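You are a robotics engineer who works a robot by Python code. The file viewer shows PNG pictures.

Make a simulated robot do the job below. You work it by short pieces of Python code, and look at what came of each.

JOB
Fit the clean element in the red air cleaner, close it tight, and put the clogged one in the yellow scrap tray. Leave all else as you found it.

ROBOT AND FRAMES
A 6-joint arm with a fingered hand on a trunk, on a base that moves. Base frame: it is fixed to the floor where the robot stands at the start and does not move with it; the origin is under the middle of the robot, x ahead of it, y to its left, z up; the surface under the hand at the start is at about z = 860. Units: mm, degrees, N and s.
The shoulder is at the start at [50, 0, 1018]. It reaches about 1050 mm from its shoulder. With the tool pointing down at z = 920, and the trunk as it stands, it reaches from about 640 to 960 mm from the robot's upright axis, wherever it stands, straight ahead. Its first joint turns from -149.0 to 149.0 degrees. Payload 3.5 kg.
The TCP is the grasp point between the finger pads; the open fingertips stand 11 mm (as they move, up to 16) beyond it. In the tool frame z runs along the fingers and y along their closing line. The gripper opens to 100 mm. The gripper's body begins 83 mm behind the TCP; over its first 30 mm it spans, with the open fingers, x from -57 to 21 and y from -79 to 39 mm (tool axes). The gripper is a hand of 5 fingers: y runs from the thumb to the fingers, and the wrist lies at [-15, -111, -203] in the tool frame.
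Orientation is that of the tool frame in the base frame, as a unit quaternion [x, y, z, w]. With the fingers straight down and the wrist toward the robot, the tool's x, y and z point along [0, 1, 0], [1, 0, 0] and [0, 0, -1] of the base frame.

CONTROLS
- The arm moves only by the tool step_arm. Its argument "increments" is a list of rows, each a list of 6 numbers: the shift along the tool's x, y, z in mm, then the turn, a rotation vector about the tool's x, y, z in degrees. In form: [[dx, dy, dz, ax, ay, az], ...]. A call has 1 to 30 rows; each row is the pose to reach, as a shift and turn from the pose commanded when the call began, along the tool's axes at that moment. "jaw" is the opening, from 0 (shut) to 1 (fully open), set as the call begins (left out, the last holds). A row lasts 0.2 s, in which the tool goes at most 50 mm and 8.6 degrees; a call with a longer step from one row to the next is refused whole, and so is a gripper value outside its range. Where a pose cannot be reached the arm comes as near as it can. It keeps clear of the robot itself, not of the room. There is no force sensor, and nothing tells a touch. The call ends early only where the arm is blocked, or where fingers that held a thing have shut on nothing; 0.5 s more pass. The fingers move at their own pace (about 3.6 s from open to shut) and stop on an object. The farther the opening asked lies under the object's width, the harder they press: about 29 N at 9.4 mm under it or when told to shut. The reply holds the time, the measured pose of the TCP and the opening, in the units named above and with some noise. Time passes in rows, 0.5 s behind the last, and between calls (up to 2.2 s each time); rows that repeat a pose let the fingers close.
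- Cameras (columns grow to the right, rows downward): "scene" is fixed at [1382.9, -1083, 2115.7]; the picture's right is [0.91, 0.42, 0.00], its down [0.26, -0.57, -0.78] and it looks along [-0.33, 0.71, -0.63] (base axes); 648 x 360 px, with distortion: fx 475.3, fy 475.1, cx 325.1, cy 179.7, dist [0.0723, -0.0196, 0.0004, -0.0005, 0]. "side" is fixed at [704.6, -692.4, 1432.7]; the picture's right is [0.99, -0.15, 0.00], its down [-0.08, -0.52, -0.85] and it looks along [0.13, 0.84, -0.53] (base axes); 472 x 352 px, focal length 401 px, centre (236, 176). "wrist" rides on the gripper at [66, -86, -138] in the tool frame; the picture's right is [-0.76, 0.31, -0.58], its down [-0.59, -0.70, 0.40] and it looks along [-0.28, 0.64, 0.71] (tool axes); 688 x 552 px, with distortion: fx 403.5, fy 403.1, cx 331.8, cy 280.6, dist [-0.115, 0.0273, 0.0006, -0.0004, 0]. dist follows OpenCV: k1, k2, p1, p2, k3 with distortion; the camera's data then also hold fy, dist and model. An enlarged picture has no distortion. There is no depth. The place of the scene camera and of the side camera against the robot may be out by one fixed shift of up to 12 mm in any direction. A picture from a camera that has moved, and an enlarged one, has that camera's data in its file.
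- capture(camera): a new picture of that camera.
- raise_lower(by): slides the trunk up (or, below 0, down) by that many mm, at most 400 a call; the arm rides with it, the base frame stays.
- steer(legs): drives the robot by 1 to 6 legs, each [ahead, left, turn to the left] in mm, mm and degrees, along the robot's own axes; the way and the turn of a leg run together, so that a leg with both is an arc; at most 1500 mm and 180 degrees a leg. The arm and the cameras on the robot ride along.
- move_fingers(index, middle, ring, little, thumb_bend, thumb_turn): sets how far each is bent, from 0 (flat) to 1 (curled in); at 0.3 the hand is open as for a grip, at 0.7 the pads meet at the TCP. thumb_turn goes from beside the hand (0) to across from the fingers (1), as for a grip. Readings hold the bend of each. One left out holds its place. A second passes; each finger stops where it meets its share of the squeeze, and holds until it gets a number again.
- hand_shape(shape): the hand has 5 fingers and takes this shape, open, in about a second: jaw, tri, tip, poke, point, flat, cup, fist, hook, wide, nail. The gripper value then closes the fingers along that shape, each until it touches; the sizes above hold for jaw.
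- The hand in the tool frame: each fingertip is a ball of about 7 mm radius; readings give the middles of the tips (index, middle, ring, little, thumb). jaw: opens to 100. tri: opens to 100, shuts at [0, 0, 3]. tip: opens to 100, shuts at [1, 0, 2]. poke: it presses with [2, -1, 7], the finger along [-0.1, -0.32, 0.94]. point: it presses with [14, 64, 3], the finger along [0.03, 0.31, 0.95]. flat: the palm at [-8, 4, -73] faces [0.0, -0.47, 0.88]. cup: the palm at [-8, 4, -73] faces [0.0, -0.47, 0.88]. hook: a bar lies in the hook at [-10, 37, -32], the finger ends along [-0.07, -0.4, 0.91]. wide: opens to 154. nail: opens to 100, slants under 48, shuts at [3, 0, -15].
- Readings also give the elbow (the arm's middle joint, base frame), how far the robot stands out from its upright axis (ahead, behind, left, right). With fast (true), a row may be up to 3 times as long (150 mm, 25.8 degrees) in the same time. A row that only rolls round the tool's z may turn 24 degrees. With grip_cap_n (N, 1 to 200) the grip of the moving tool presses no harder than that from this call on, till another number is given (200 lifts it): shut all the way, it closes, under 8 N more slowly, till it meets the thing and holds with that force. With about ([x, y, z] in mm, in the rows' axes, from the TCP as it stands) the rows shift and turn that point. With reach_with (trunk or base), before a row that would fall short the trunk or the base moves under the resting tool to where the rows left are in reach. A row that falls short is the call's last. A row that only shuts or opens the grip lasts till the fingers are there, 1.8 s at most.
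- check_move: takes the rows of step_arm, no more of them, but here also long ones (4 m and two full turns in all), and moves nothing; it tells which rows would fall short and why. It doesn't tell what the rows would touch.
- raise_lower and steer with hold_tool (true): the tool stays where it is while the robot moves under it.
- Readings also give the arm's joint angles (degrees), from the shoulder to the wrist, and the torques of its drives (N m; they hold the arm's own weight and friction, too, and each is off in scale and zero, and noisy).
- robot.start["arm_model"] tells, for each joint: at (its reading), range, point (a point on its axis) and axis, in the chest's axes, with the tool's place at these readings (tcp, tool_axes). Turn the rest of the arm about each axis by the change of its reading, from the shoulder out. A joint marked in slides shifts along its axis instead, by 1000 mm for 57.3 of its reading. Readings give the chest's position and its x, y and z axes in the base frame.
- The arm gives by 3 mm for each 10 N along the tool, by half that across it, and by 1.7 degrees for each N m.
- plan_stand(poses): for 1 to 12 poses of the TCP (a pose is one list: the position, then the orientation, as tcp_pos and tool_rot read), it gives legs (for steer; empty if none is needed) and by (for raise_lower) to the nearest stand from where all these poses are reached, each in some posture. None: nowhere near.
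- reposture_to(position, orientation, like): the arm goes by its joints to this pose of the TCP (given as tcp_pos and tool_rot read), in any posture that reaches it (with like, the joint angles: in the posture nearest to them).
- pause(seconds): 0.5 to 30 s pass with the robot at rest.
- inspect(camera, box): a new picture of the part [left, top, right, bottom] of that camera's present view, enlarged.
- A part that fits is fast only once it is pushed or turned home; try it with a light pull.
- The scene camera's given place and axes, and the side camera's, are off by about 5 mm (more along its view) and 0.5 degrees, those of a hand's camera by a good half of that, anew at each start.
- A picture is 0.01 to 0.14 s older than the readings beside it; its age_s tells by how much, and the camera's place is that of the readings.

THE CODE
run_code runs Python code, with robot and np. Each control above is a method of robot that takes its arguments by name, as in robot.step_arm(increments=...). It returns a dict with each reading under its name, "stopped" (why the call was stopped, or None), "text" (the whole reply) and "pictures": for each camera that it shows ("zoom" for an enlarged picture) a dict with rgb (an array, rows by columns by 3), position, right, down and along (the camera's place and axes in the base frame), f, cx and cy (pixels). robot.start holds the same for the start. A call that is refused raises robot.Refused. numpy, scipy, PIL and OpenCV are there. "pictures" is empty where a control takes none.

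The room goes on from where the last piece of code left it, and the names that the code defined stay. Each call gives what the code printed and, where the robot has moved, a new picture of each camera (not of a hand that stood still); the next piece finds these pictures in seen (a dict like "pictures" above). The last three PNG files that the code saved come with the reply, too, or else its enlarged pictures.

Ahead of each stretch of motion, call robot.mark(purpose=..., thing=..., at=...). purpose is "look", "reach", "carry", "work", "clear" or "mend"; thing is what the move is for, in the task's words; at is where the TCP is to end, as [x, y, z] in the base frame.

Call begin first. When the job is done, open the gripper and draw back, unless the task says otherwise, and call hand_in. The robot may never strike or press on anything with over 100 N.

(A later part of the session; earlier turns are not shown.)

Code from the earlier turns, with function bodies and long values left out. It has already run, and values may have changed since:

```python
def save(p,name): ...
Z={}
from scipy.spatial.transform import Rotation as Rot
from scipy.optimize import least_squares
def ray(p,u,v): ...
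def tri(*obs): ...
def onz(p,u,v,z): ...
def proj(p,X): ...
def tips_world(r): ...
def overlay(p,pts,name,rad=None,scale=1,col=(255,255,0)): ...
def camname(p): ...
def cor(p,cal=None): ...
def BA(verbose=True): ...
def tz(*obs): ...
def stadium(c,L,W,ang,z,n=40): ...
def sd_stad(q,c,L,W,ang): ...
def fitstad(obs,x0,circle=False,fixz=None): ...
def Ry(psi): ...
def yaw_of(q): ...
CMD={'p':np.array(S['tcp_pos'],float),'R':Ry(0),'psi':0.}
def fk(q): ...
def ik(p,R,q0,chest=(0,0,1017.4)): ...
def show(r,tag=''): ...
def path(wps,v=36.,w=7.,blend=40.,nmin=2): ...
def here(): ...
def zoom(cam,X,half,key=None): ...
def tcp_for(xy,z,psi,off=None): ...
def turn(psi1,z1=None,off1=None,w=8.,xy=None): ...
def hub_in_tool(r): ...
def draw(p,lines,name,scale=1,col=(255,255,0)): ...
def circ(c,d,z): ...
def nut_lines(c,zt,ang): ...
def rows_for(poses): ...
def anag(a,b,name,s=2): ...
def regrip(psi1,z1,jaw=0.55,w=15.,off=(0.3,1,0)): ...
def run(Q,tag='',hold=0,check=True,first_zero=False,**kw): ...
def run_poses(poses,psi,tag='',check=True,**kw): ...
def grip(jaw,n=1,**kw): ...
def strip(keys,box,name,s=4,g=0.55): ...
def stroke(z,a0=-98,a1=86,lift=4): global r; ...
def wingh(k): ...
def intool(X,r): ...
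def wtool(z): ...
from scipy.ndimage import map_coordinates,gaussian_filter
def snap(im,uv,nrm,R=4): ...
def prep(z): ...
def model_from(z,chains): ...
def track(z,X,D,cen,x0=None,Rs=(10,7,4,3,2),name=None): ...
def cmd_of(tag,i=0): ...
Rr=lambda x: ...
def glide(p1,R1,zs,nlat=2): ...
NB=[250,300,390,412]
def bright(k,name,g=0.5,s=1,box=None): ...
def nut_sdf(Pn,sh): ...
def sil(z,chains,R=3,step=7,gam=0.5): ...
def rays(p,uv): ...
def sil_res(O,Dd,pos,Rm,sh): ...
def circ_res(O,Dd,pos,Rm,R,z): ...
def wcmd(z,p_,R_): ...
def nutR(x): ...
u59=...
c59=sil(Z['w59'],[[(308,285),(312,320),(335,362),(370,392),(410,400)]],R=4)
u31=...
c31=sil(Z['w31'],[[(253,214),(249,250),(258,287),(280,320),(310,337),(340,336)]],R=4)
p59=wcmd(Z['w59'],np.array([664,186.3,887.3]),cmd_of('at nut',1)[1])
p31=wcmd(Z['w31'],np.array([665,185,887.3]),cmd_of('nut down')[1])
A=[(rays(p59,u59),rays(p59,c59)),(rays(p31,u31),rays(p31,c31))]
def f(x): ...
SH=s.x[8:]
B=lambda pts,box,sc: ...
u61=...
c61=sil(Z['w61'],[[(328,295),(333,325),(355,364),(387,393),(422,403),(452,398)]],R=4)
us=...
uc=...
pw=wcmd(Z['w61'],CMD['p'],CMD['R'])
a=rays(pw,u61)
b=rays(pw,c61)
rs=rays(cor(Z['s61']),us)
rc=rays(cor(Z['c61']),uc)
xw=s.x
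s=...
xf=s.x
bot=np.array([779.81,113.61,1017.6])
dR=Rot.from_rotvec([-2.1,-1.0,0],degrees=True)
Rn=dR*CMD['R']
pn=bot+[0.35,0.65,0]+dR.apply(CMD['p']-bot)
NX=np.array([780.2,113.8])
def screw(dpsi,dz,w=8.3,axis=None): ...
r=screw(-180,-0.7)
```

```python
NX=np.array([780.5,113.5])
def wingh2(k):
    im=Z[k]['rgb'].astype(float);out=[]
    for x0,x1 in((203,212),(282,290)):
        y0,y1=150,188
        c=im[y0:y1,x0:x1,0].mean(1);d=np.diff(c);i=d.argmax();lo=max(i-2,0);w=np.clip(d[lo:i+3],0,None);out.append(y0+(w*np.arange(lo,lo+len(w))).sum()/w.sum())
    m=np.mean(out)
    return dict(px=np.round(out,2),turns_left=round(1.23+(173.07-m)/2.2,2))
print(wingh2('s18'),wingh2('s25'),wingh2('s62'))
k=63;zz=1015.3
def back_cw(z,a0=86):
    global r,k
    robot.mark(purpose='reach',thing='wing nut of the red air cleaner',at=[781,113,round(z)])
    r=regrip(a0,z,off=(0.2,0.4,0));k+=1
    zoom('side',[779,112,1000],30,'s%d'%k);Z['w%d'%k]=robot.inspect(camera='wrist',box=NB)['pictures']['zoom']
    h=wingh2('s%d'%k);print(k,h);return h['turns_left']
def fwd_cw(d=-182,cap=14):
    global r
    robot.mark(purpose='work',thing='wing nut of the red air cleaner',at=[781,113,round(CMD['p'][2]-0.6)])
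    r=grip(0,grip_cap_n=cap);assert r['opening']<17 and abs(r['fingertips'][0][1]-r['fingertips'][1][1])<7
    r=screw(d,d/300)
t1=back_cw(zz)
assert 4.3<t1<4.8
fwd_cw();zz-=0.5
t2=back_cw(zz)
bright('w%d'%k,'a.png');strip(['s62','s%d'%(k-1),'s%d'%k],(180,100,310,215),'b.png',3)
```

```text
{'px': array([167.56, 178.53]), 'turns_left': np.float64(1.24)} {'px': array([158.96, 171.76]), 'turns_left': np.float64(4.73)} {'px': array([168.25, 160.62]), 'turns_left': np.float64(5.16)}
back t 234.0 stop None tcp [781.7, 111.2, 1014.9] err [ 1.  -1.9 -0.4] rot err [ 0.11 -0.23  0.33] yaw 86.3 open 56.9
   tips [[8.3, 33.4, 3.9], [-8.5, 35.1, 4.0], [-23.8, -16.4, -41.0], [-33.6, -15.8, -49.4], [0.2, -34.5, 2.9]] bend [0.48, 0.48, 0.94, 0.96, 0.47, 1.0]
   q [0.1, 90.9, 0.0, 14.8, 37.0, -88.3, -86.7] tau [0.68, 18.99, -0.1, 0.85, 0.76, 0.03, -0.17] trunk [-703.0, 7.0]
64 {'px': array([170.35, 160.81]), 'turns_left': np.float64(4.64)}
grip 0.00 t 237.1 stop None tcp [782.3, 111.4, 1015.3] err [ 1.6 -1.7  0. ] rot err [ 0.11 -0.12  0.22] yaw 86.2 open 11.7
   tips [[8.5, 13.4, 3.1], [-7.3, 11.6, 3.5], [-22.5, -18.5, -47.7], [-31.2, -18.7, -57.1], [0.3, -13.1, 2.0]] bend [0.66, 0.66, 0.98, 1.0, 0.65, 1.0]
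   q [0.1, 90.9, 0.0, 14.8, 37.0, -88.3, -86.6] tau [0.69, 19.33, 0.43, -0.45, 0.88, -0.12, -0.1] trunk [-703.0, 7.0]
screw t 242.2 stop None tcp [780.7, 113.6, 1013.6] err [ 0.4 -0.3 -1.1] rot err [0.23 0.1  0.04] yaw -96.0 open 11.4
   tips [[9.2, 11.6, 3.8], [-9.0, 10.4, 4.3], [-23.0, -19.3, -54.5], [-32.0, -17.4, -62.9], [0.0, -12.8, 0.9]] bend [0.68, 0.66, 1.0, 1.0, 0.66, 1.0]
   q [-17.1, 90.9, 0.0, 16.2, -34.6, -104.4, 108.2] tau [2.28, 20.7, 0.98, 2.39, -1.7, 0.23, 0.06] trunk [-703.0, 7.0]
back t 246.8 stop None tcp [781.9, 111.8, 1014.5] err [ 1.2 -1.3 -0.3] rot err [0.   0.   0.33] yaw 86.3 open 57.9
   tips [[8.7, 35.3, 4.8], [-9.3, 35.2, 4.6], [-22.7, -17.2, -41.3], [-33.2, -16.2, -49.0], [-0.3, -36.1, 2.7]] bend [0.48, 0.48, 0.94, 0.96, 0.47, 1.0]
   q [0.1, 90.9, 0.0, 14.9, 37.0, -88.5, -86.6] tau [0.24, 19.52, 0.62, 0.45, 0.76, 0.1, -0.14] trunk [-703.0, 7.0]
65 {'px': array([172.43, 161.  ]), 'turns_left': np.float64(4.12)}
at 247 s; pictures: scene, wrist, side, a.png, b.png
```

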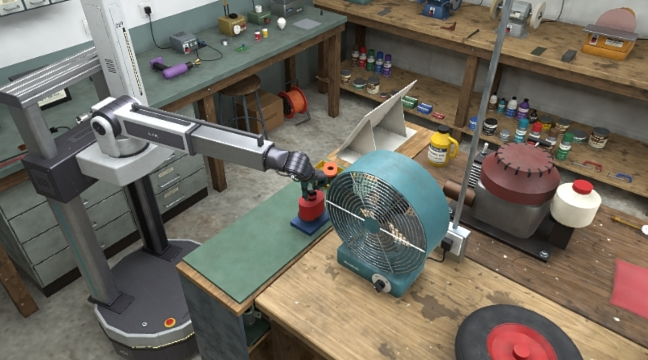

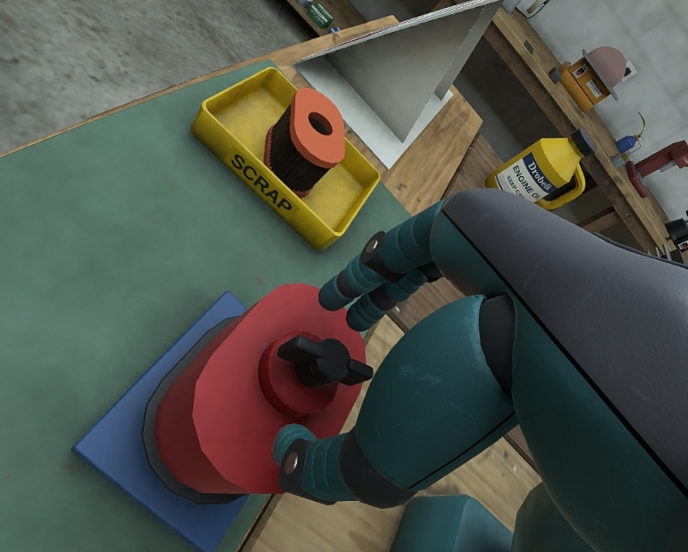

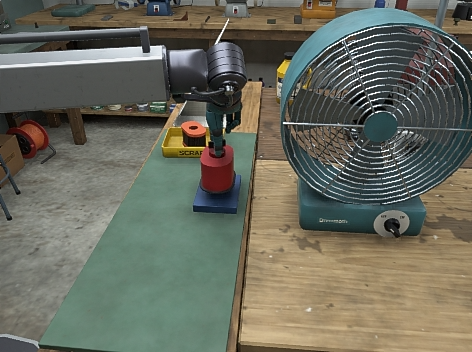

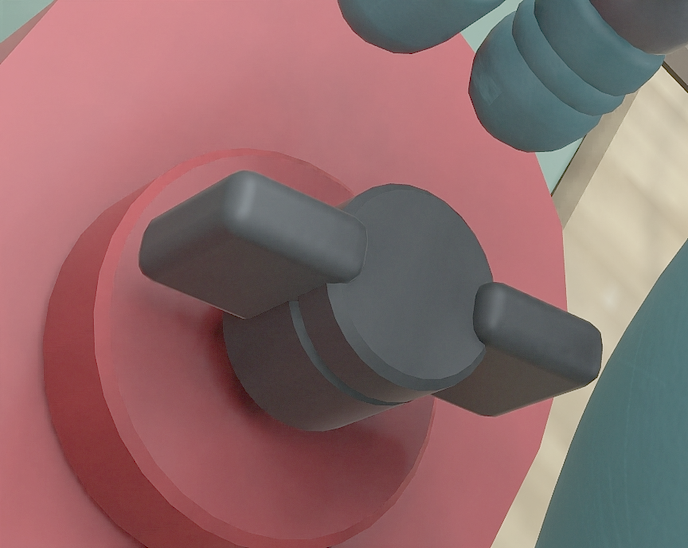

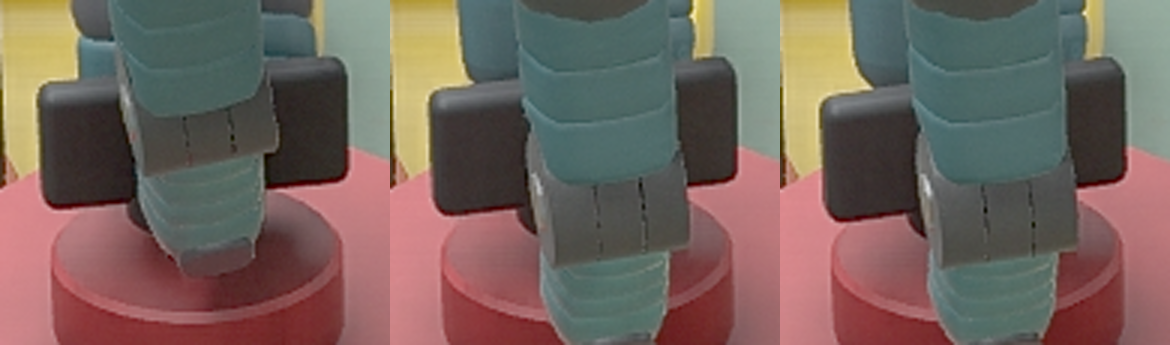

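```python
tl=t2
for i in range(6):
    fwd_cw(-184);zz-=0.5
    t=back_cw(zz)
    ok=abs(tl-t-0.5)<0.2;tl=t
    if not ok: print('irregular');break
bright('w%d'%k,'a.png');strip(['s%d'%(k-2),'s%d'%(k-1),'s%d'%k],(180,100,310,215),'b.png',3)
```

```text
grip 0.00 t 249.9 stop None tcp [781.1, 110.9, 1014.1] err [ 0.4 -2.2 -0.7] rot err [0.   0.11 0.22] yaw 86.2 open 14.0
   tips [[7.9, 12.2, 3.0], [-8.6, 11.7, 2.8], [-23.5, -18.3, -47.1], [-31.5, -16.4, -55.2], [0.0, -11.5, 2.6]] bend [0.67, 0.66, 0.97, 1.0, 0.66, 1.0]
   q [0.1, 90.9, 0.0, 14.9, 37.0, -88.5, -86.5] tau [-0.53, 20.29, 0.23, 1.03, 1.38, 0.19, -0.01] trunk [-703.0, 7.0]
screw t 255.1 stop None tcp [781.1, 114.8, 1012.8] err [ 0.7  0.9 -1.4] rot err [-0.14 -0.33  0.2 ] yaw -97.8 open 12.9
   tips [[7.9, 12.2, 3.0], [-7.9, 12.6, 2.5], [-22.4, -19.3, -55.3], [-31.5, -16.9, -63.3], [0.0, -11.5, 2.6]] bend [0.67, 0.66, 1.0, 1.0, 0.66, 1.0]
   q [-17.2, 90.9, 0.0, 16.3, -34.5, -105.2, 110.1] tau [2.78, 20.09, 0.13, -0.02, -1.43, -0.4, -0.08] trunk [-703.0, 7.0]
back t 259.9 stop None tcp [781.1, 111.8, 1015.3] err [ 0.4 -1.3  1. ] rot err [ 0.34 -0.01 -0.24] yaw 85.8 open 55.7
   tips [[8.1, 35.0, 3.9], [-9.1, 33.2, 4.1], [-23.8, -15.6, -39.7], [-33.6, -16.0, -49.3], [0.3, -34.9, 3.3]] bend [0.48, 0.48, 0.93, 0.96, 0.48, 1.0]
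   q [0.2, 90.8, 0.0, 14.8, 37.4, -88.3, -86.3] tau [0.94, 18.47, -0.1, -0.31, 0.94, 0.0, -0.15] trunk [-703.0, 7.0]
66 {'px': array([173.1 , 162.66]), 'turns_left': np.float64(3.59)}
grip 0.00 t 262.8 stop None tcp [781.1, 111.5, 1013.6] err [ 0.4 -1.6 -0.7] rot err [ 0.35  0.1  -0.36] yaw 85.6 open 13.2
   tips [[9.1, 10.8, 3.1], [-10.3, 12.1, 2.1], [-22.3, -18.5, -47.4], [-31.7, -17.3, -57.2], [1.4, -12.4, 1.4]] bend [0.68, 0.67, 0.97, 1.0, 0.65, 1.0]
   q [0.2, 90.8, 0.0, 14.8, 37.4, -88.3, -86.2] tau [0.9, 19.76, 0.31, 0.41, 1.17, 0.22, -0.11] trunk [-703.0, 7.0]
screw t 268.5 stop None tcp [781.2, 114.0, 1014.0] err [0.8 0.1 0.3] rot err [0.24 0.21 0.09] yaw -97.9 open 9.0
   tips [[9.0, 10.0, 3.1], [-8.8, 10.6, 4.8], [-22.7, -18.9, -54.7], [-31.5, -16.4, -62.5], [0.7, -13.0, 3.1]] bend [0.67, 0.67, 1.0, 1.0, 0.66, 1.0]
   q [-17.0, 90.9, 0.0, 16.3, -34.1, -105.4, 109.8] tau [1.31, 20.43, 0.37, -0.13, -0.93, -0.46, -0.15] trunk [-703.0, 7.0]
back t 273.7 stop None tcp [783.0, 112.2, 1014.3] err [ 2.3 -0.9  0.5] rot err [ 0.34 -0.01 -0.01] yaw 86.0 open 55.6
   tips [[8.4, 36.1, 4.1], [-9.1, 35.0, 2.8], [-23.3, -17.1, -39.7], [-34.6, -15.8, -49.5], [0.4, -35.0, 2.2]] bend [0.48, 0.49, 0.94, 0.96, 0.47, 1.0]
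   q [0.2, 90.8, 0.0, 14.8, 37.4, -88.4, -86.4] tau [0.26, 18.3, 0.02, 0.15, 0.85, 0.08, 0.0] trunk [-703.0, 7.0]
67 {'px': array([174.03, 164.18]), 'turns_left': np.float64(3.03)}
grip 0.00 t 276.6 stop None tcp [781.2, 111.3, 1013.2] err [ 0.5 -1.8 -0.6] rot err [ 0.34 -0.01 -0.13] yaw 85.9 open 12.5
   tips [[9.5, 12.2, 2.8], [-9.3, 10.9, 4.2], [-23.1, -18.3, -47.3], [-31.1, -17.2, -56.0], [-0.4, -13.8, 1.8]] bend [0.67, 0.67, 0.97, 1.0, 0.65, 1.0]
   q [0.2, 90.7, 0.0, 14.8, 37.4, -88.3, -86.4] tau [0.42, 18.81, 0.59, -0.58, 1.21, -0.13, -0.06] trunk [-703.0, 7.0]
screw t 281.8 stop None tcp [781.8, 113.4, 1013.0] err [ 1.4 -0.5 -0.2] rot err [-0.13 -0.22 -0.02] yaw -98.0 open 9.8
   tips [[7.9, 10.4, 3.0], [-8.8, 12.1, 4.0], [-22.6, -18.7, -55.1], [-31.5, -17.4, -63.4], [-1.4, -12.4, 2.0]] bend [0.66, 0.66, 1.0, 1.0, 0.65, 1.0]
   q [-17.1, 90.8, 0.0, 16.4, -34.5, -105.4, 110.2] tau [1.02, 20.08, 0.87, -0.47, -0.79, -0.12, -0.13] trunk [-703.0, 7.0]
back t 286.5 stop None tcp [779.7, 112.1, 1012.8] err [-1.  -1.  -0.5] rot err [ 0.11 -0.   -0.01] yaw 86.0 open 55.6
   tips [[8.4, 34.3, 4.1], [-8.7, 35.2, 3.7], [-23.6, -16.1, -40.4], [-33.7, -16.3, -49.5], [0.7, -35.1, 3.0]] bend [0.48, 0.48, 0.93, 0.96, 0.48, 1.0]
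   q [0.1, 90.8, 0.0, 14.8, 37.0, -88.3, -86.3] tau [0.66, 19.13, 0.96, -0.45, 0.84, 0.04, -0.09] trunk [-703.0, 7.0]
68 {'px': array([175.8, 164.7]), 'turns_left': np.float64(2.51)}
grip 0.00 t 289.4 stop None tcp [779.5, 112.1, 1012.4] err [-1.2 -1.  -0.9] rot err [ 0.    0.   -0.13] yaw 85.9 open 9.5
   tips [[7.6, 10.2, 3.5], [-8.5, 11.0, 3.3], [-23.9, -18.0, -47.5], [-30.5, -17.0, -55.8], [0.5, -13.2, 2.8]] bend [0.68, 0.67, 0.97, 1.0, 0.66, 1.0]
   q [0.0, 90.8, 0.0, 14.8, 36.9, -88.3, -86.2] tau [0.14, 19.55, 0.77, 1.06, 1.08, 0.15, -0.14] trunk [-703.0, 7.0]
screw t 294.7 stop None tcp [781.4, 113.7, 1011.8] err [ 1.  -0.2 -0.9] rot err [-0.34  0.14 -0.26] yaw -98.3 open 11.6
   tips [[9.4, 9.9, 3.0], [-9.8, 11.2, 3.4], [-23.1, -19.9, -54.0], [-32.1, -17.1, -63.2], [0.4, -12.6, 2.9]] bend [0.68, 0.67, 1.0, 1.0, 0.66, 1.0]
   q [-17.1, 90.7, 0.0, 16.4, -34.6, -105.6, 110.1] tau [1.48, 19.17, -0.34, -2.85, -0.9, -1.14, -0.12] trunk [-703.0, 7.0]
back t 299.7 stop None tcp [780.4, 112.1, 1012.2] err [-0.3 -1.  -0.6] rot err [-0.   -0.11  0.22] yaw 86.2 open 56.3
   tips [[7.9, 34.4, 4.0], [-9.2, 34.9, 4.3], [-24.2, -15.7, -41.2], [-33.1, -16.6, -49.2], [-0.2, -36.3, 3.6]] bend [0.47, 0.48, 0.93, 0.96, 0.48, 1.0]
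   q [0.1, 90.7, 0.0, 14.8, 37.0, -88.2, -86.7] tau [0.35, 19.17, 0.02, 0.47, 0.72, -0.07, 0.0] trunk [-703.0, 7.0]
69 {'px': array([176.52, 166.5 ]), 'turns_left': np.float64(1.94)}
grip 0.00 t 302.6 stop None tcp [782.1, 110.2, 1011.3] err [ 1.4 -2.9 -1.5] rot err [ 0.11 -0.12 -0.01] yaw 86.0 open 26.8
   tips [[8.1, 30.6, 5.8], [-8.0, 12.0, 3.2], [-23.4, -18.3, -46.3], [-31.4, -16.9, -56.0], [1.5, -10.9, 2.5]] bend [0.5, 0.66, 0.97, 1.0, 0.63, 1.0]
   q [0.2, 90.7, 0.0, 14.8, 37.0, -88.2, -86.6] tau [-0.8, 18.45, -0.16, -0.71, 1.67, 0.03, -0.08] trunk [-703.0, 7.0]
Traceback (most recent call last):
  File "code74", line 4, in <module>
    fwd_cw(-184);zz-=0.5
    ~~~~~~^^^^^^
  File "code73", line 21, in fwd_cw
    r=grip(0,grip_cap_n=cap);assert r['opening']<17 and abs(r['fingertips'][0][1]-r['fingertips'][1][1])<7
                                    ^^^^^^^^^^^^^^^^^^^^^^^^^^^^^^^^^^^^^^^^^^^^^^^^^^^^^^^^^^^^^^^^^^^^^^
AssertionError
at 303 s; pictures: scene, wrist, side, 390_zoom.png, 396_zoom.png, 397_zoom.png
```

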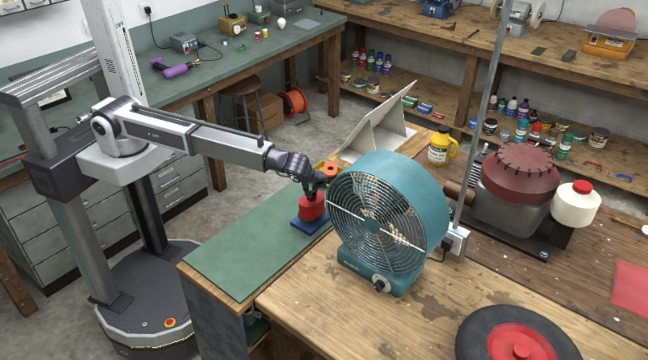

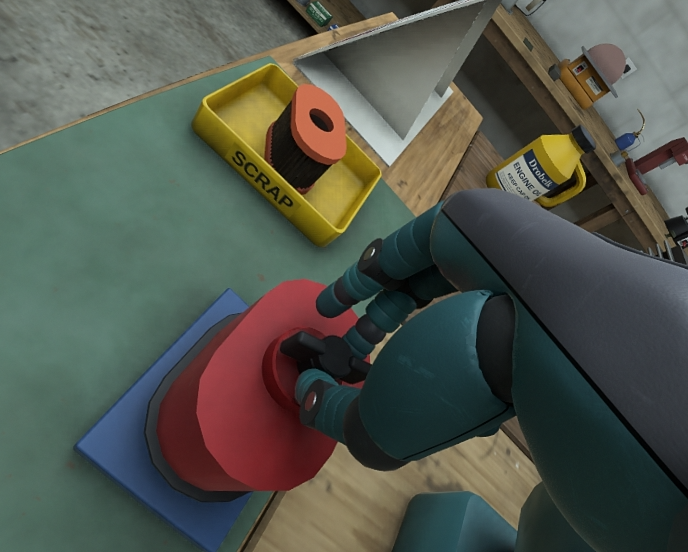

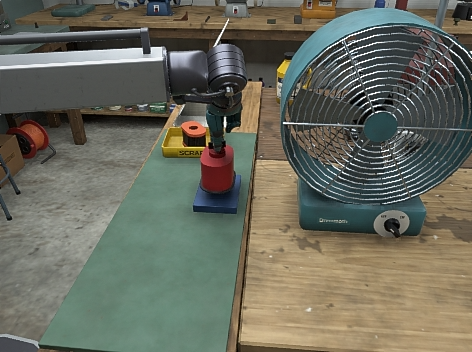

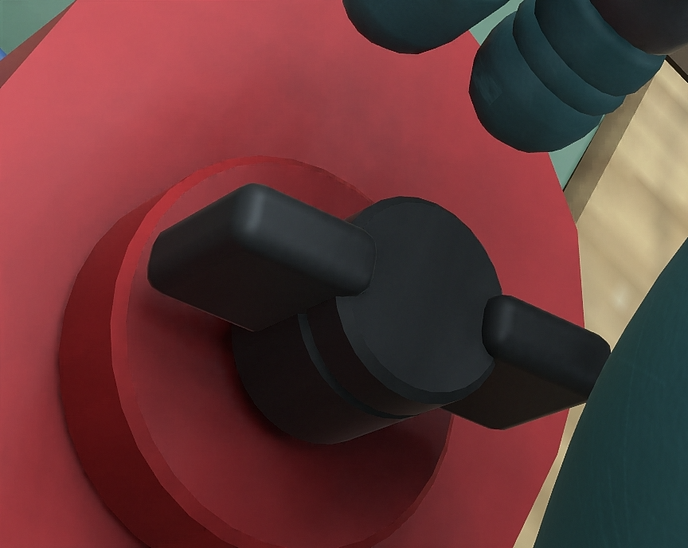

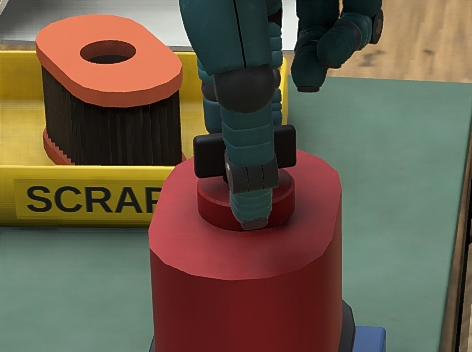

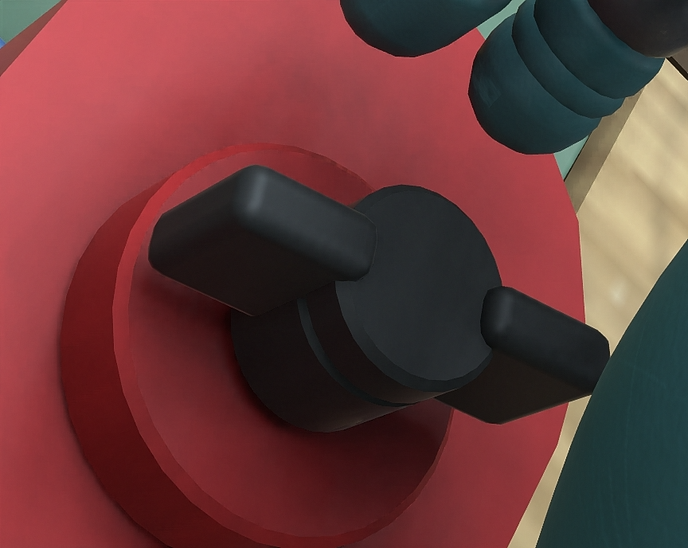

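```python
Z['w70x']=robot.inspect(camera='wrist',box=[240,210,470,420])['pictures']['zoom'];zoom('scene',[779,112,1020],25,'c70x');zoom('side',[779,112,1020],30,'s70x')
bright('w70x','a.png',0.6);bright('c70x','b.png',0.7,1.5);bright('s70x','c.png',0.7,1.5)
```

```text
at 303 s; pictures: a.png, b.png, c.png
```

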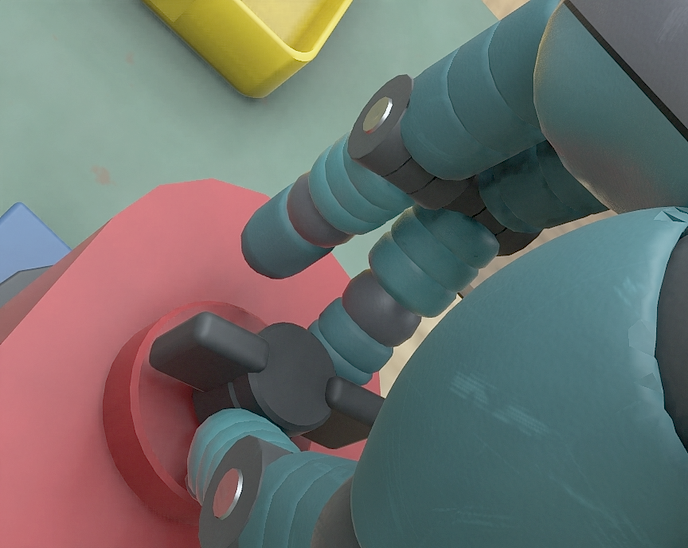

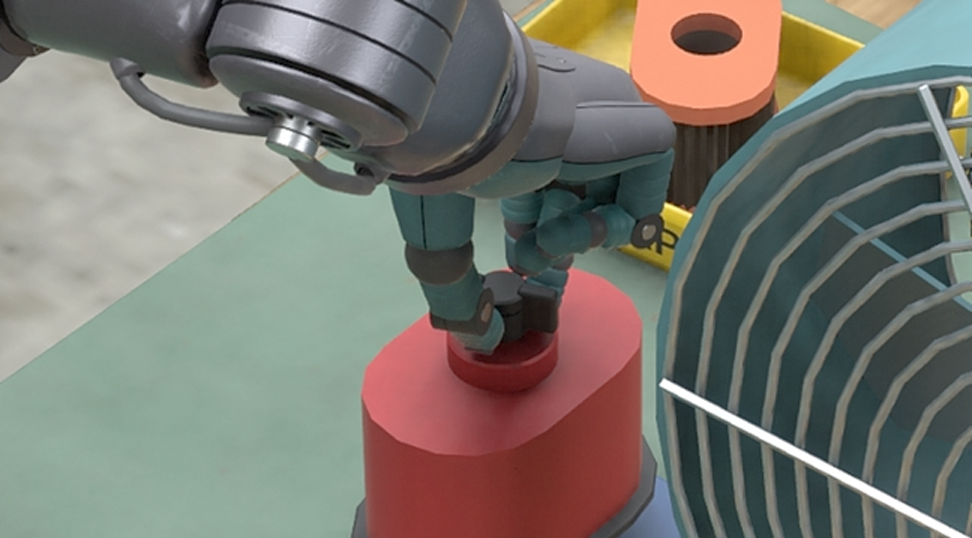

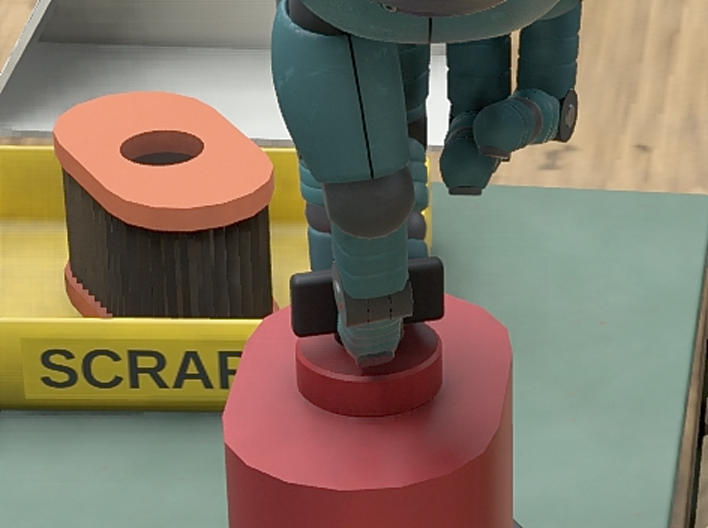

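```python
robot.mark(purpose='mend',thing='wing nut of the red air cleaner',at=[781,113,1013])
r=grip(0.42)
if abs(r['fingertips'][0][1]-r['fingertips'][1][1])<6:
    r=grip(0)
Z['w70y']=robot.inspect(camera='wrist',box=[240,210,470,420])['pictures']['zoom']
```

```text
grip 0.42 t 305.7 stop None tcp [780.3, 111.8, 1012.0] err [-0.4 -1.3 -0.8] rot err [ 0.11 -0.12 -0.01] yaw 86.0 open 43.6
   tips [[8.3, 29.2, 4.4], [-9.3, 27.8, 3.9], [-22.9, -16.6, -41.2], [-32.8, -16.1, -48.4], [0.1, -29.2, 3.0]] bend [0.53, 0.54, 0.94, 0.96, 0.53, 1.0]
   q [0.1, 90.7, 0.0, 14.8, 37.0, -88.2, -86.5] tau [0.74, 18.77, 1.16, 0.83, 0.89, 0.1, -0.14] trunk [-703.0, 7.0]
grip 0.00 t 308.2 stop None tcp [780.2, 111.7, 1011.9] err [-0.5 -1.4 -0.9] rot err [ 0.11 -0.12 -0.01] yaw 86.0 open 10.0
   tips [[9.7, 12.2, 2.9], [-9.2, 12.0, 3.9], [-23.4, -18.0, -44.6], [-31.1, -17.5, -53.5], [0.3, -13.0, 2.6]] bend [0.66, 0.66, 0.96, 0.99, 0.66, 1.0]
   q [0.1, 90.7, 0.0, 14.8, 37.0, -88.2, -86.5] tau [0.8, 19.26, -0.13, 1.05, 1.0, 0.23, -0.08] trunk [-703.0, 7.0]
at 308 s; pictures: scene, wrist, side, 405_zoom.png
```

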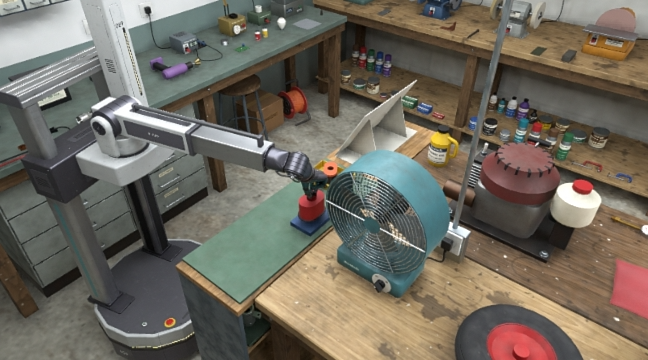

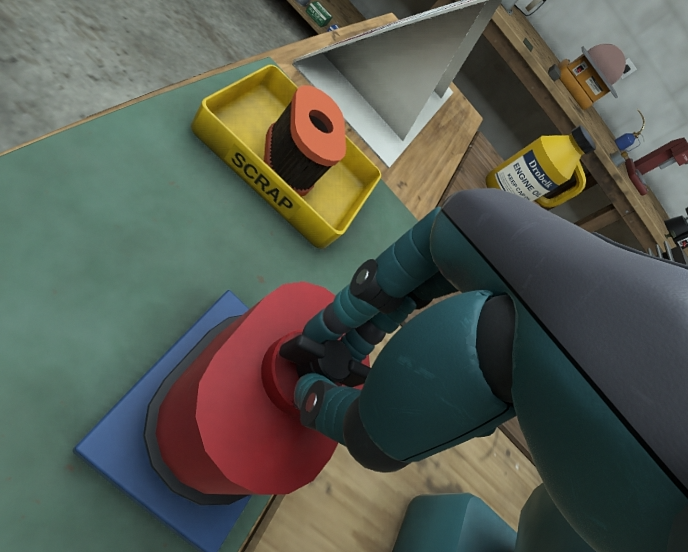

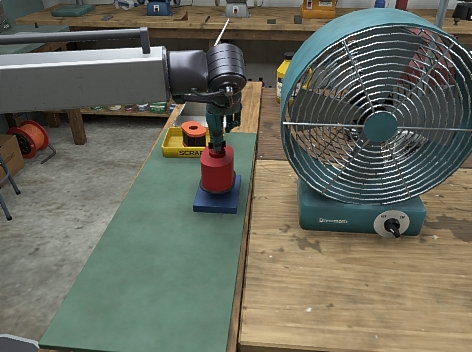

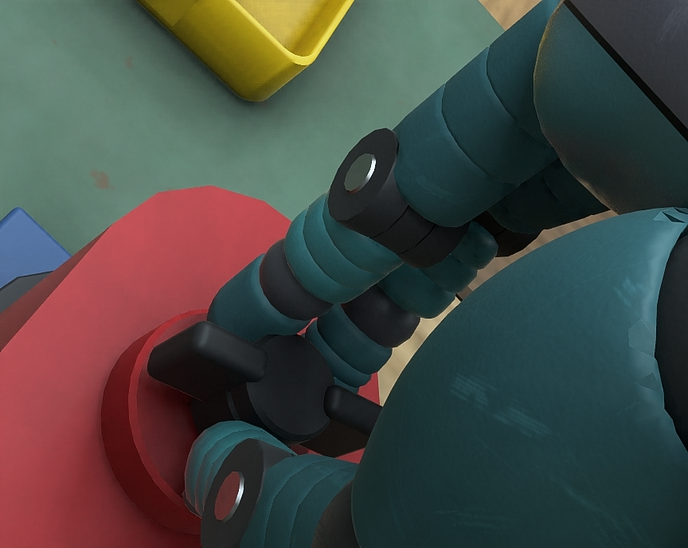

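```python
robot.mark(purpose='work',thing='wing nut of the red air cleaner',at=[781,113,1013])
r=screw(-184,0);zz=1013.0
t=back_cw(zz)
def fwd_cw(d=-184,cap=14):
    global r
    robot.mark(purpose='work',thing='wing nut of the red air cleaner',at=[781,113,round(CMD['p'][2])])
    r=grip(0,grip_cap_n=cap);assert r['opening']<17 and abs(r['fingertips'][0][1]-r['fingertips'][1][1])<7
    r=screw(d,d/500)
assert 1.2<t<1.8
fwd_cw();zz=1012.7
t=back_cw(zz)
Z['s72']=robot.inspect(camera='side',box=[176,130,256,220])['pictures']['zoom']
bright('w%d'%k,'a.png');anag(Z['s58'],Z['s72'],'b.png',2)
```

```text
screw t 313.4 stop None tcp [782.7, 114.1, 1011.1] err [ 2.3  0.2 -1.7] rot err [-0.01 -0.11 -0.26] yaw -98.3 open 12.7
   tips [[7.8, 10.6, 3.1], [-9.2, 12.1, 2.1], [-22.7, -18.5, -55.1], [-32.1, -16.3, -63.4], [0.0, -13.3, 1.7]] bend [0.68, 0.67, 1.0, 1.0, 0.66, 1.0]
   q [-17.0, 90.7, 0.0, 16.4, -34.3, -105.3, 110.3] tau [1.31, 20.51, 0.38, -3.2, -1.1, -0.99, -0.13] trunk [-703.0, 7.0]
back t 318.3 stop None tcp [781.6, 111.6, 1014.6] err [ 0.9 -1.5  1.6] rot err [ 0.23 -0.01  0.1 ] yaw 86.1 open 56.3
   tips [[7.1, 34.4, 4.4], [-8.8, 34.9, 4.4], [-23.3, -17.5, -41.0], [-32.5, -16.1, -49.2], [0.0, -35.3, 2.6]] bend [0.48, 0.48, 0.94, 0.96, 0.47, 1.0]
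   q [0.1, 90.8, 0.0, 14.8, 37.1, -88.3, -86.6] tau [0.49, 18.62, 0.81, -0.02, 1.01, 0.1, -0.18] trunk [-703.0, 7.0]
70 {'px': array([177.58, 167.74]), 'turns_left': np.float64(1.42)}
grip 0.00 t 321.2 stop None tcp [780.9, 111.5, 1011.8] err [ 0.2 -1.6 -1.2] rot err [ 0.23  0.11 -0.01] yaw 86.0 open 10.8
   tips [[8.4, 11.9, 2.6], [-9.4, 10.8, 2.9], [-23.6, -18.1, -47.5], [-31.2, -17.1, -55.6], [-0.7, -12.5, 3.4]] bend [0.66, 0.67, 0.97, 1.0, 0.66, 1.0]
   q [0.1, 90.7, 0.0, 14.8, 37.1, -88.3, -86.5] tau [1.43, 19.29, 0.53, 0.6, 0.83, 0.22, -0.12] trunk [-703.0, 7.0]
screw t 326.5 stop None tcp [779.9, 113.0, 1011.7] err [-0.5 -0.9 -0.9] rot err [-0.23  0.02 -0.02] yaw -98.0 open 9.8
   tips [[8.3, 11.7, 3.6], [-9.9, 11.4, 3.9], [-22.7, -18.9, -54.8], [-31.9, -17.3, -63.1], [-0.7, -12.5, 3.4]] bend [0.66, 0.67, 1.0, 1.0, 0.65, 1.0]
   q [-17.1, 90.7, 0.0, 16.4, -34.6, -105.4, 110.0] tau [1.29, 20.21, 0.56, -1.63, -0.92, -0.66, -0.08] trunk [-703.0, 7.0]
back t 331.6 stop None tcp [780.8, 111.8, 1013.2] err [ 0.1 -1.3  0.5] rot err [0.23 0.11 0.1 ] yaw 86.1 open 55.5
   tips [[9.3, 35.0, 3.9], [-8.8, 34.3, 3.5], [-23.5, -16.5, -41.3], [-33.2, -16.2, -48.1], [0.0, -34.8, 2.4]] bend [0.48, 0.48, 0.94, 0.96, 0.48, 1.0]
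   q [0.1, 90.7, 0.0, 14.8, 37.1, -88.3, -86.4] tau [0.69, 19.15, 0.49, 0.52, 0.63, 0.04, 0.04] trunk [-703.0, 7.0]
71 {'px': array([178.74, 168.99]), 'turns_left': np.float64(0.87)}
at 332 s; pictures: scene, wrist, side, a.png, b.png
```

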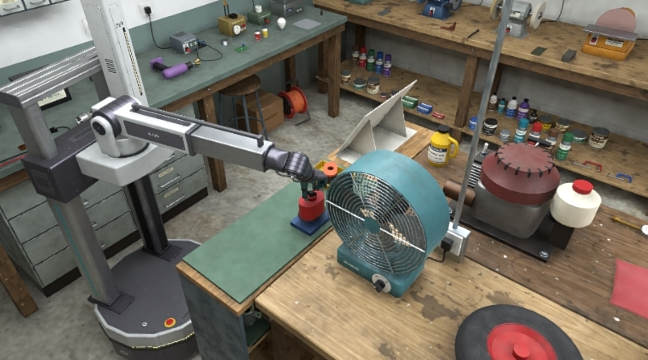

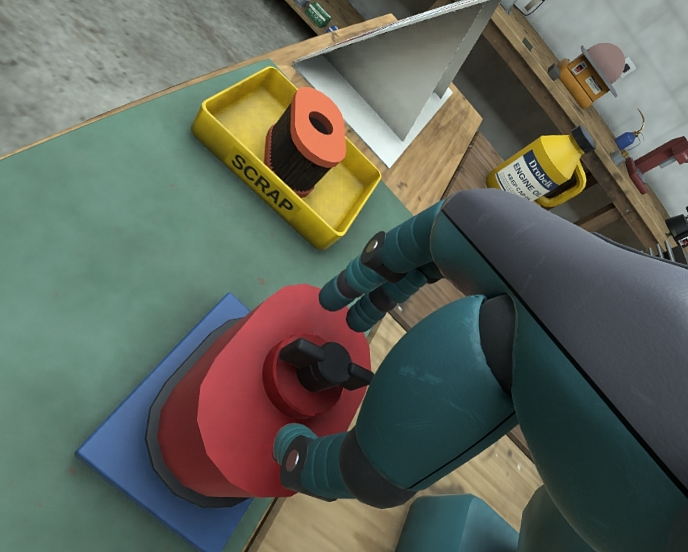

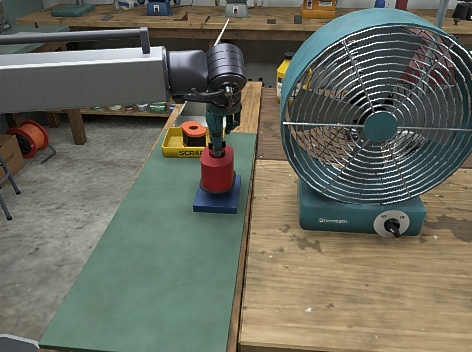

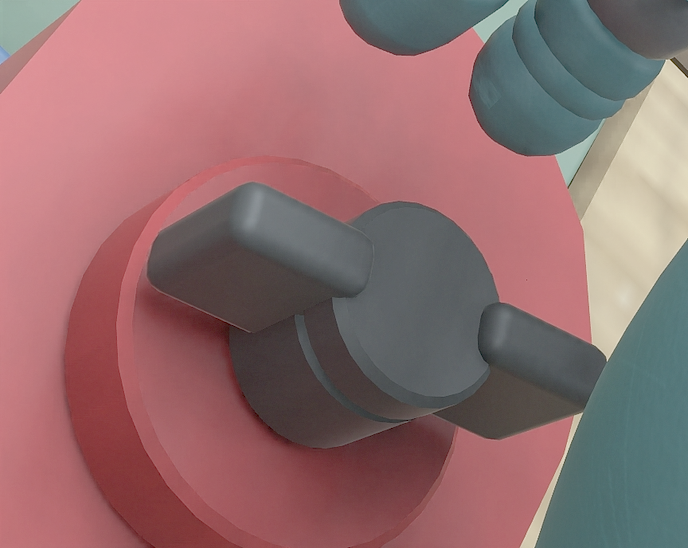

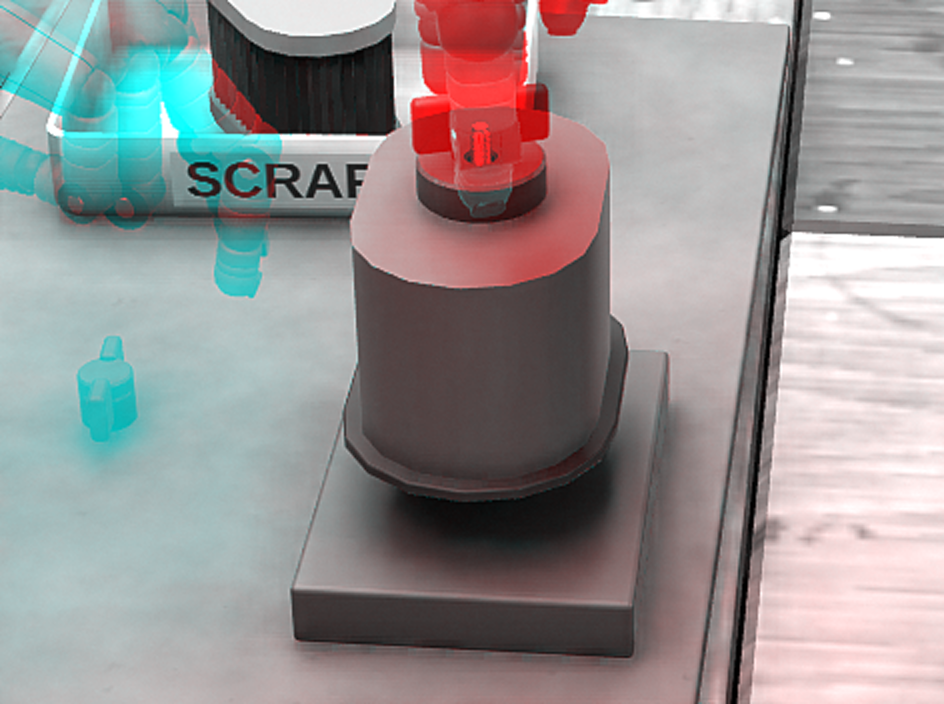

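```python
fwd_cw(-186);zz=1012.3
Z['w73e']=robot.inspect(camera='wrist',box=NB)['pictures']['zoom']
t=back_cw(zz)
zoom('scene',[779,112,1000],25,'c73')
bright('w73e','a.png');bright('w%d'%k,'b.png');strip(['c10','c73'],(285,120,395,225),'c.png',4)
```

```text
grip 0.00 t 334.5 stop None tcp [781.2, 110.5, 1012.1] err [ 0.5 -2.6 -0.6] rot err [0.23 0.11 0.1 ] yaw 86.1 open 9.7
   tips [[9.2, 11.4, 3.7], [-8.1, 11.7, 4.4], [-22.7, -18.8, -46.9], [-30.8, -17.7, -56.1], [0.9, -13.1, 2.7]] bend [0.67, 0.66, 0.97, 1.0, 0.65, 1.0]
   q [0.1, 90.7, 0.0, 14.8, 37.1, -88.3, -86.5] tau [0.78, 19.72, 0.75, -0.13, 0.91, 0.0, -0.17] trunk [-703.0, 7.0]
screw t 339.8 stop None tcp [780.6, 113.8, 1011.8] err [ 0.2 -0.1 -0.5] rot err [ 0.11 -0.01  0.02] yaw -100.0 open 8.8
   tips [[9.2, 11.4, 3.7], [-8.9, 10.8, 4.0], [-23.0, -19.8, -55.1], [-31.6, -17.2, -62.8], [0.9, -13.1, 2.7]] bend [0.67, 0.67, 1.0, 1.0, 0.66, 1.0]
   q [-16.9, 90.7, 0.0, 16.5, -33.7, -106.3, 111.6] tau [0.7, 20.2, 0.36, -2.1, -0.59, -1.03, -0.23] trunk [-703.0, 7.0]
back t 344.9 stop None tcp [780.3, 112.3, 1012.5] err [-0.4 -0.8  0.2] rot err [ 0.11 -0.12 -0.13] yaw 85.9 open 53.8
   tips [[9.2, 34.9, 3.5], [-8.4, 35.2, 4.2], [-23.6, -17.9, -41.2], [-32.8, -15.7, -49.4], [-0.2, -35.4, 2.9]] bend [0.48, 0.48, 0.94, 0.96, 0.49, 1.0]
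   q [0.1, 90.7, 0.0, 14.8, 37.1, -88.1, -86.4] tau [0.85, 19.56, 0.47, 0.16, 0.72, -0.02, -0.14] trunk [-703.0, 7.0]
72 {'px': array([178.82, 171.16]), 'turns_left': np.float64(0.36)}
at 345 s; pictures: scene, wrist, side, a.png, b.png, c.png
```

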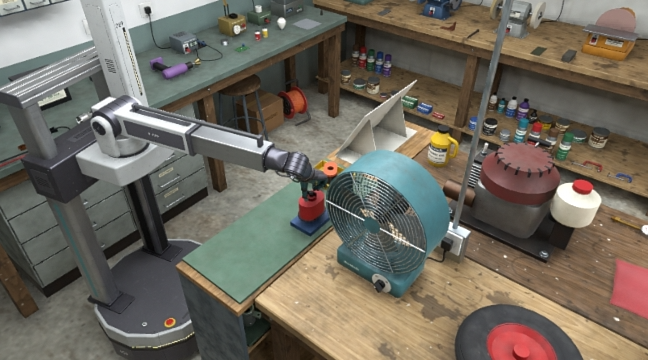

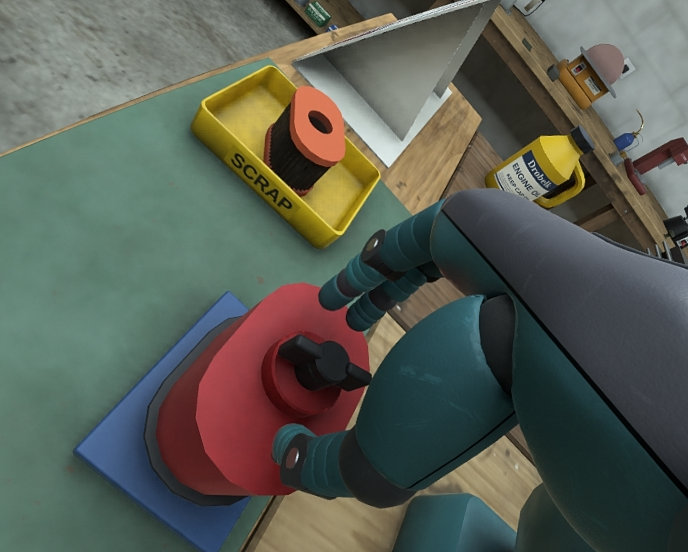

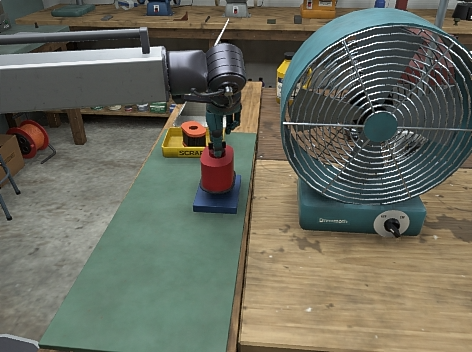

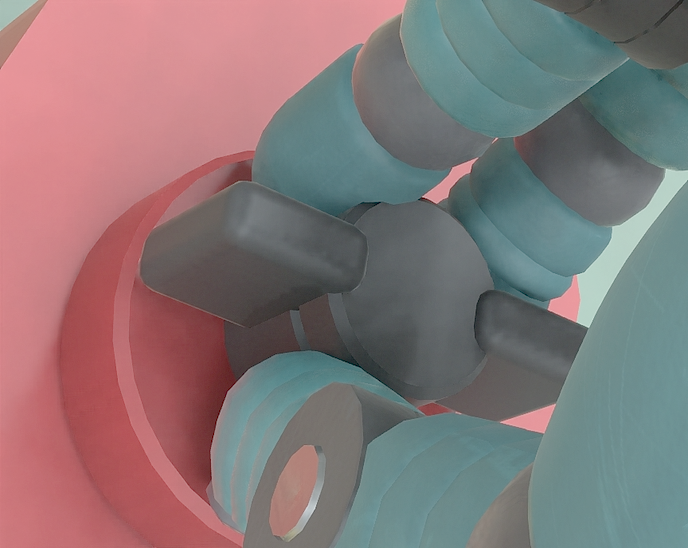

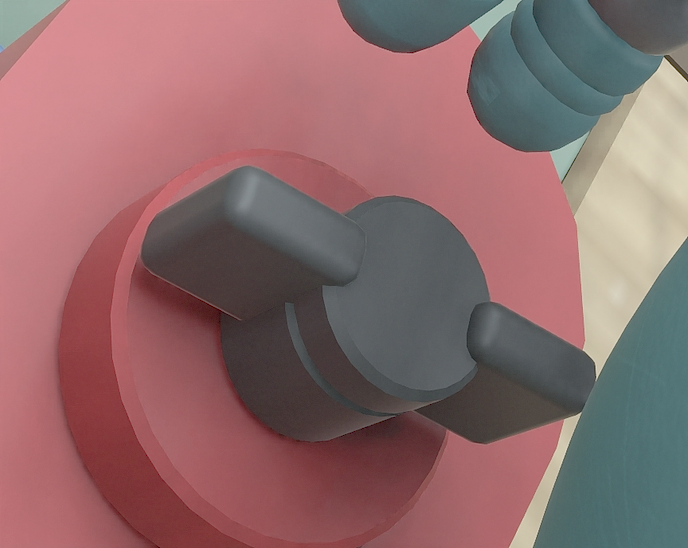

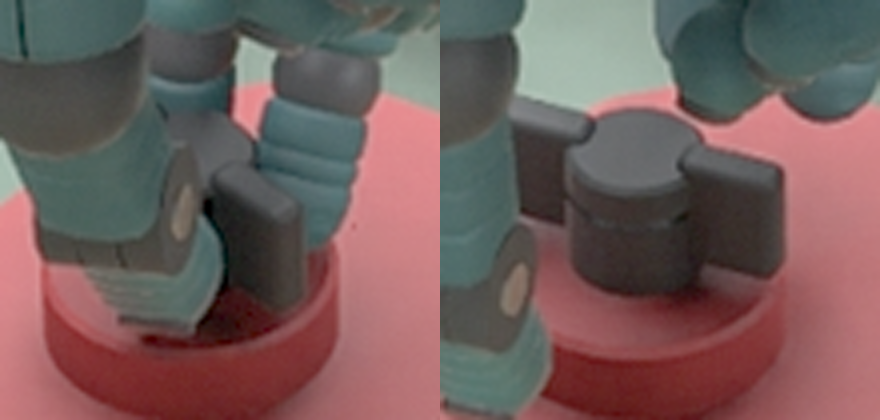

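```python
NX=np.array([780.8,113.5])
fwd_cw(-118,cap=20);R74=r
Z['w74']=robot.inspect(camera='wrist',box=NB)['pictures']['zoom'];Z['s74']=robot.inspect(camera='side',box=[176,130,256,220])['pictures']['zoom'];Z['s74b']=robot.inspect(camera='side',box=[190,130,244,176])['pictures']['zoom']
bright('w74','a.png');anag(Z['s72'],Z['s74'],'b.png',2) if Z['s72']['f']==Z['s74']['f'] else anag(Z['s58'],Z['s74'],'b.png',2);strip(['s3','s74b'],(160,50,320,230),'c.png',3)
```

```text
grip 0.00 t 347.6 stop None tcp [782.1, 111.7, 1011.9] err [ 1.4 -1.4 -0.4] rot err [ 0.12  0.11 -0.13] yaw 85.9 open 11.8
   tips [[9.1, 11.0, 3.1], [-9.3, 10.0, 3.9], [-23.1, -17.9, -46.8], [-32.8, -17.4, -55.5], [0.2, -12.8, 0.8]] bend [0.67, 0.67, 0.97, 1.0, 0.65, 1.0]
   q [0.1, 90.7, 0.0, 14.8, 37.1, -88.0, -86.3] tau [0.54, 18.95, 0.33, -0.93, 0.9, -0.35, -0.05] trunk [-703.0, 7.0]
screw t 351.2 stop None tcp [779.8, 110.9, 1011.2] err [-0.7 -2.9 -0.9] rot err [ 0.02 -0.51 -0.26] yaw -32.3 open 9.0
   tips [[9.1, 11.0, 3.1], [-5.8, 10.3, 4.6], [-23.1, -18.6, -55.2], [-32.0, -16.6, -61.1], [3.9, -13.1, 1.6]] bend [0.67, 0.67, 1.0, 1.0, 0.65, 1.0]
   q [-14.0, 90.7, 0.0, 9.5, -28.6, -65.6, 52.5] tau [-2.87, 19.6, 0.81, 3.12, 0.03, 1.52, 0.1] trunk [-703.0, 7.0]
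at 351 s; pictures: scene, wrist, side, a.png, b.png, c.png
```

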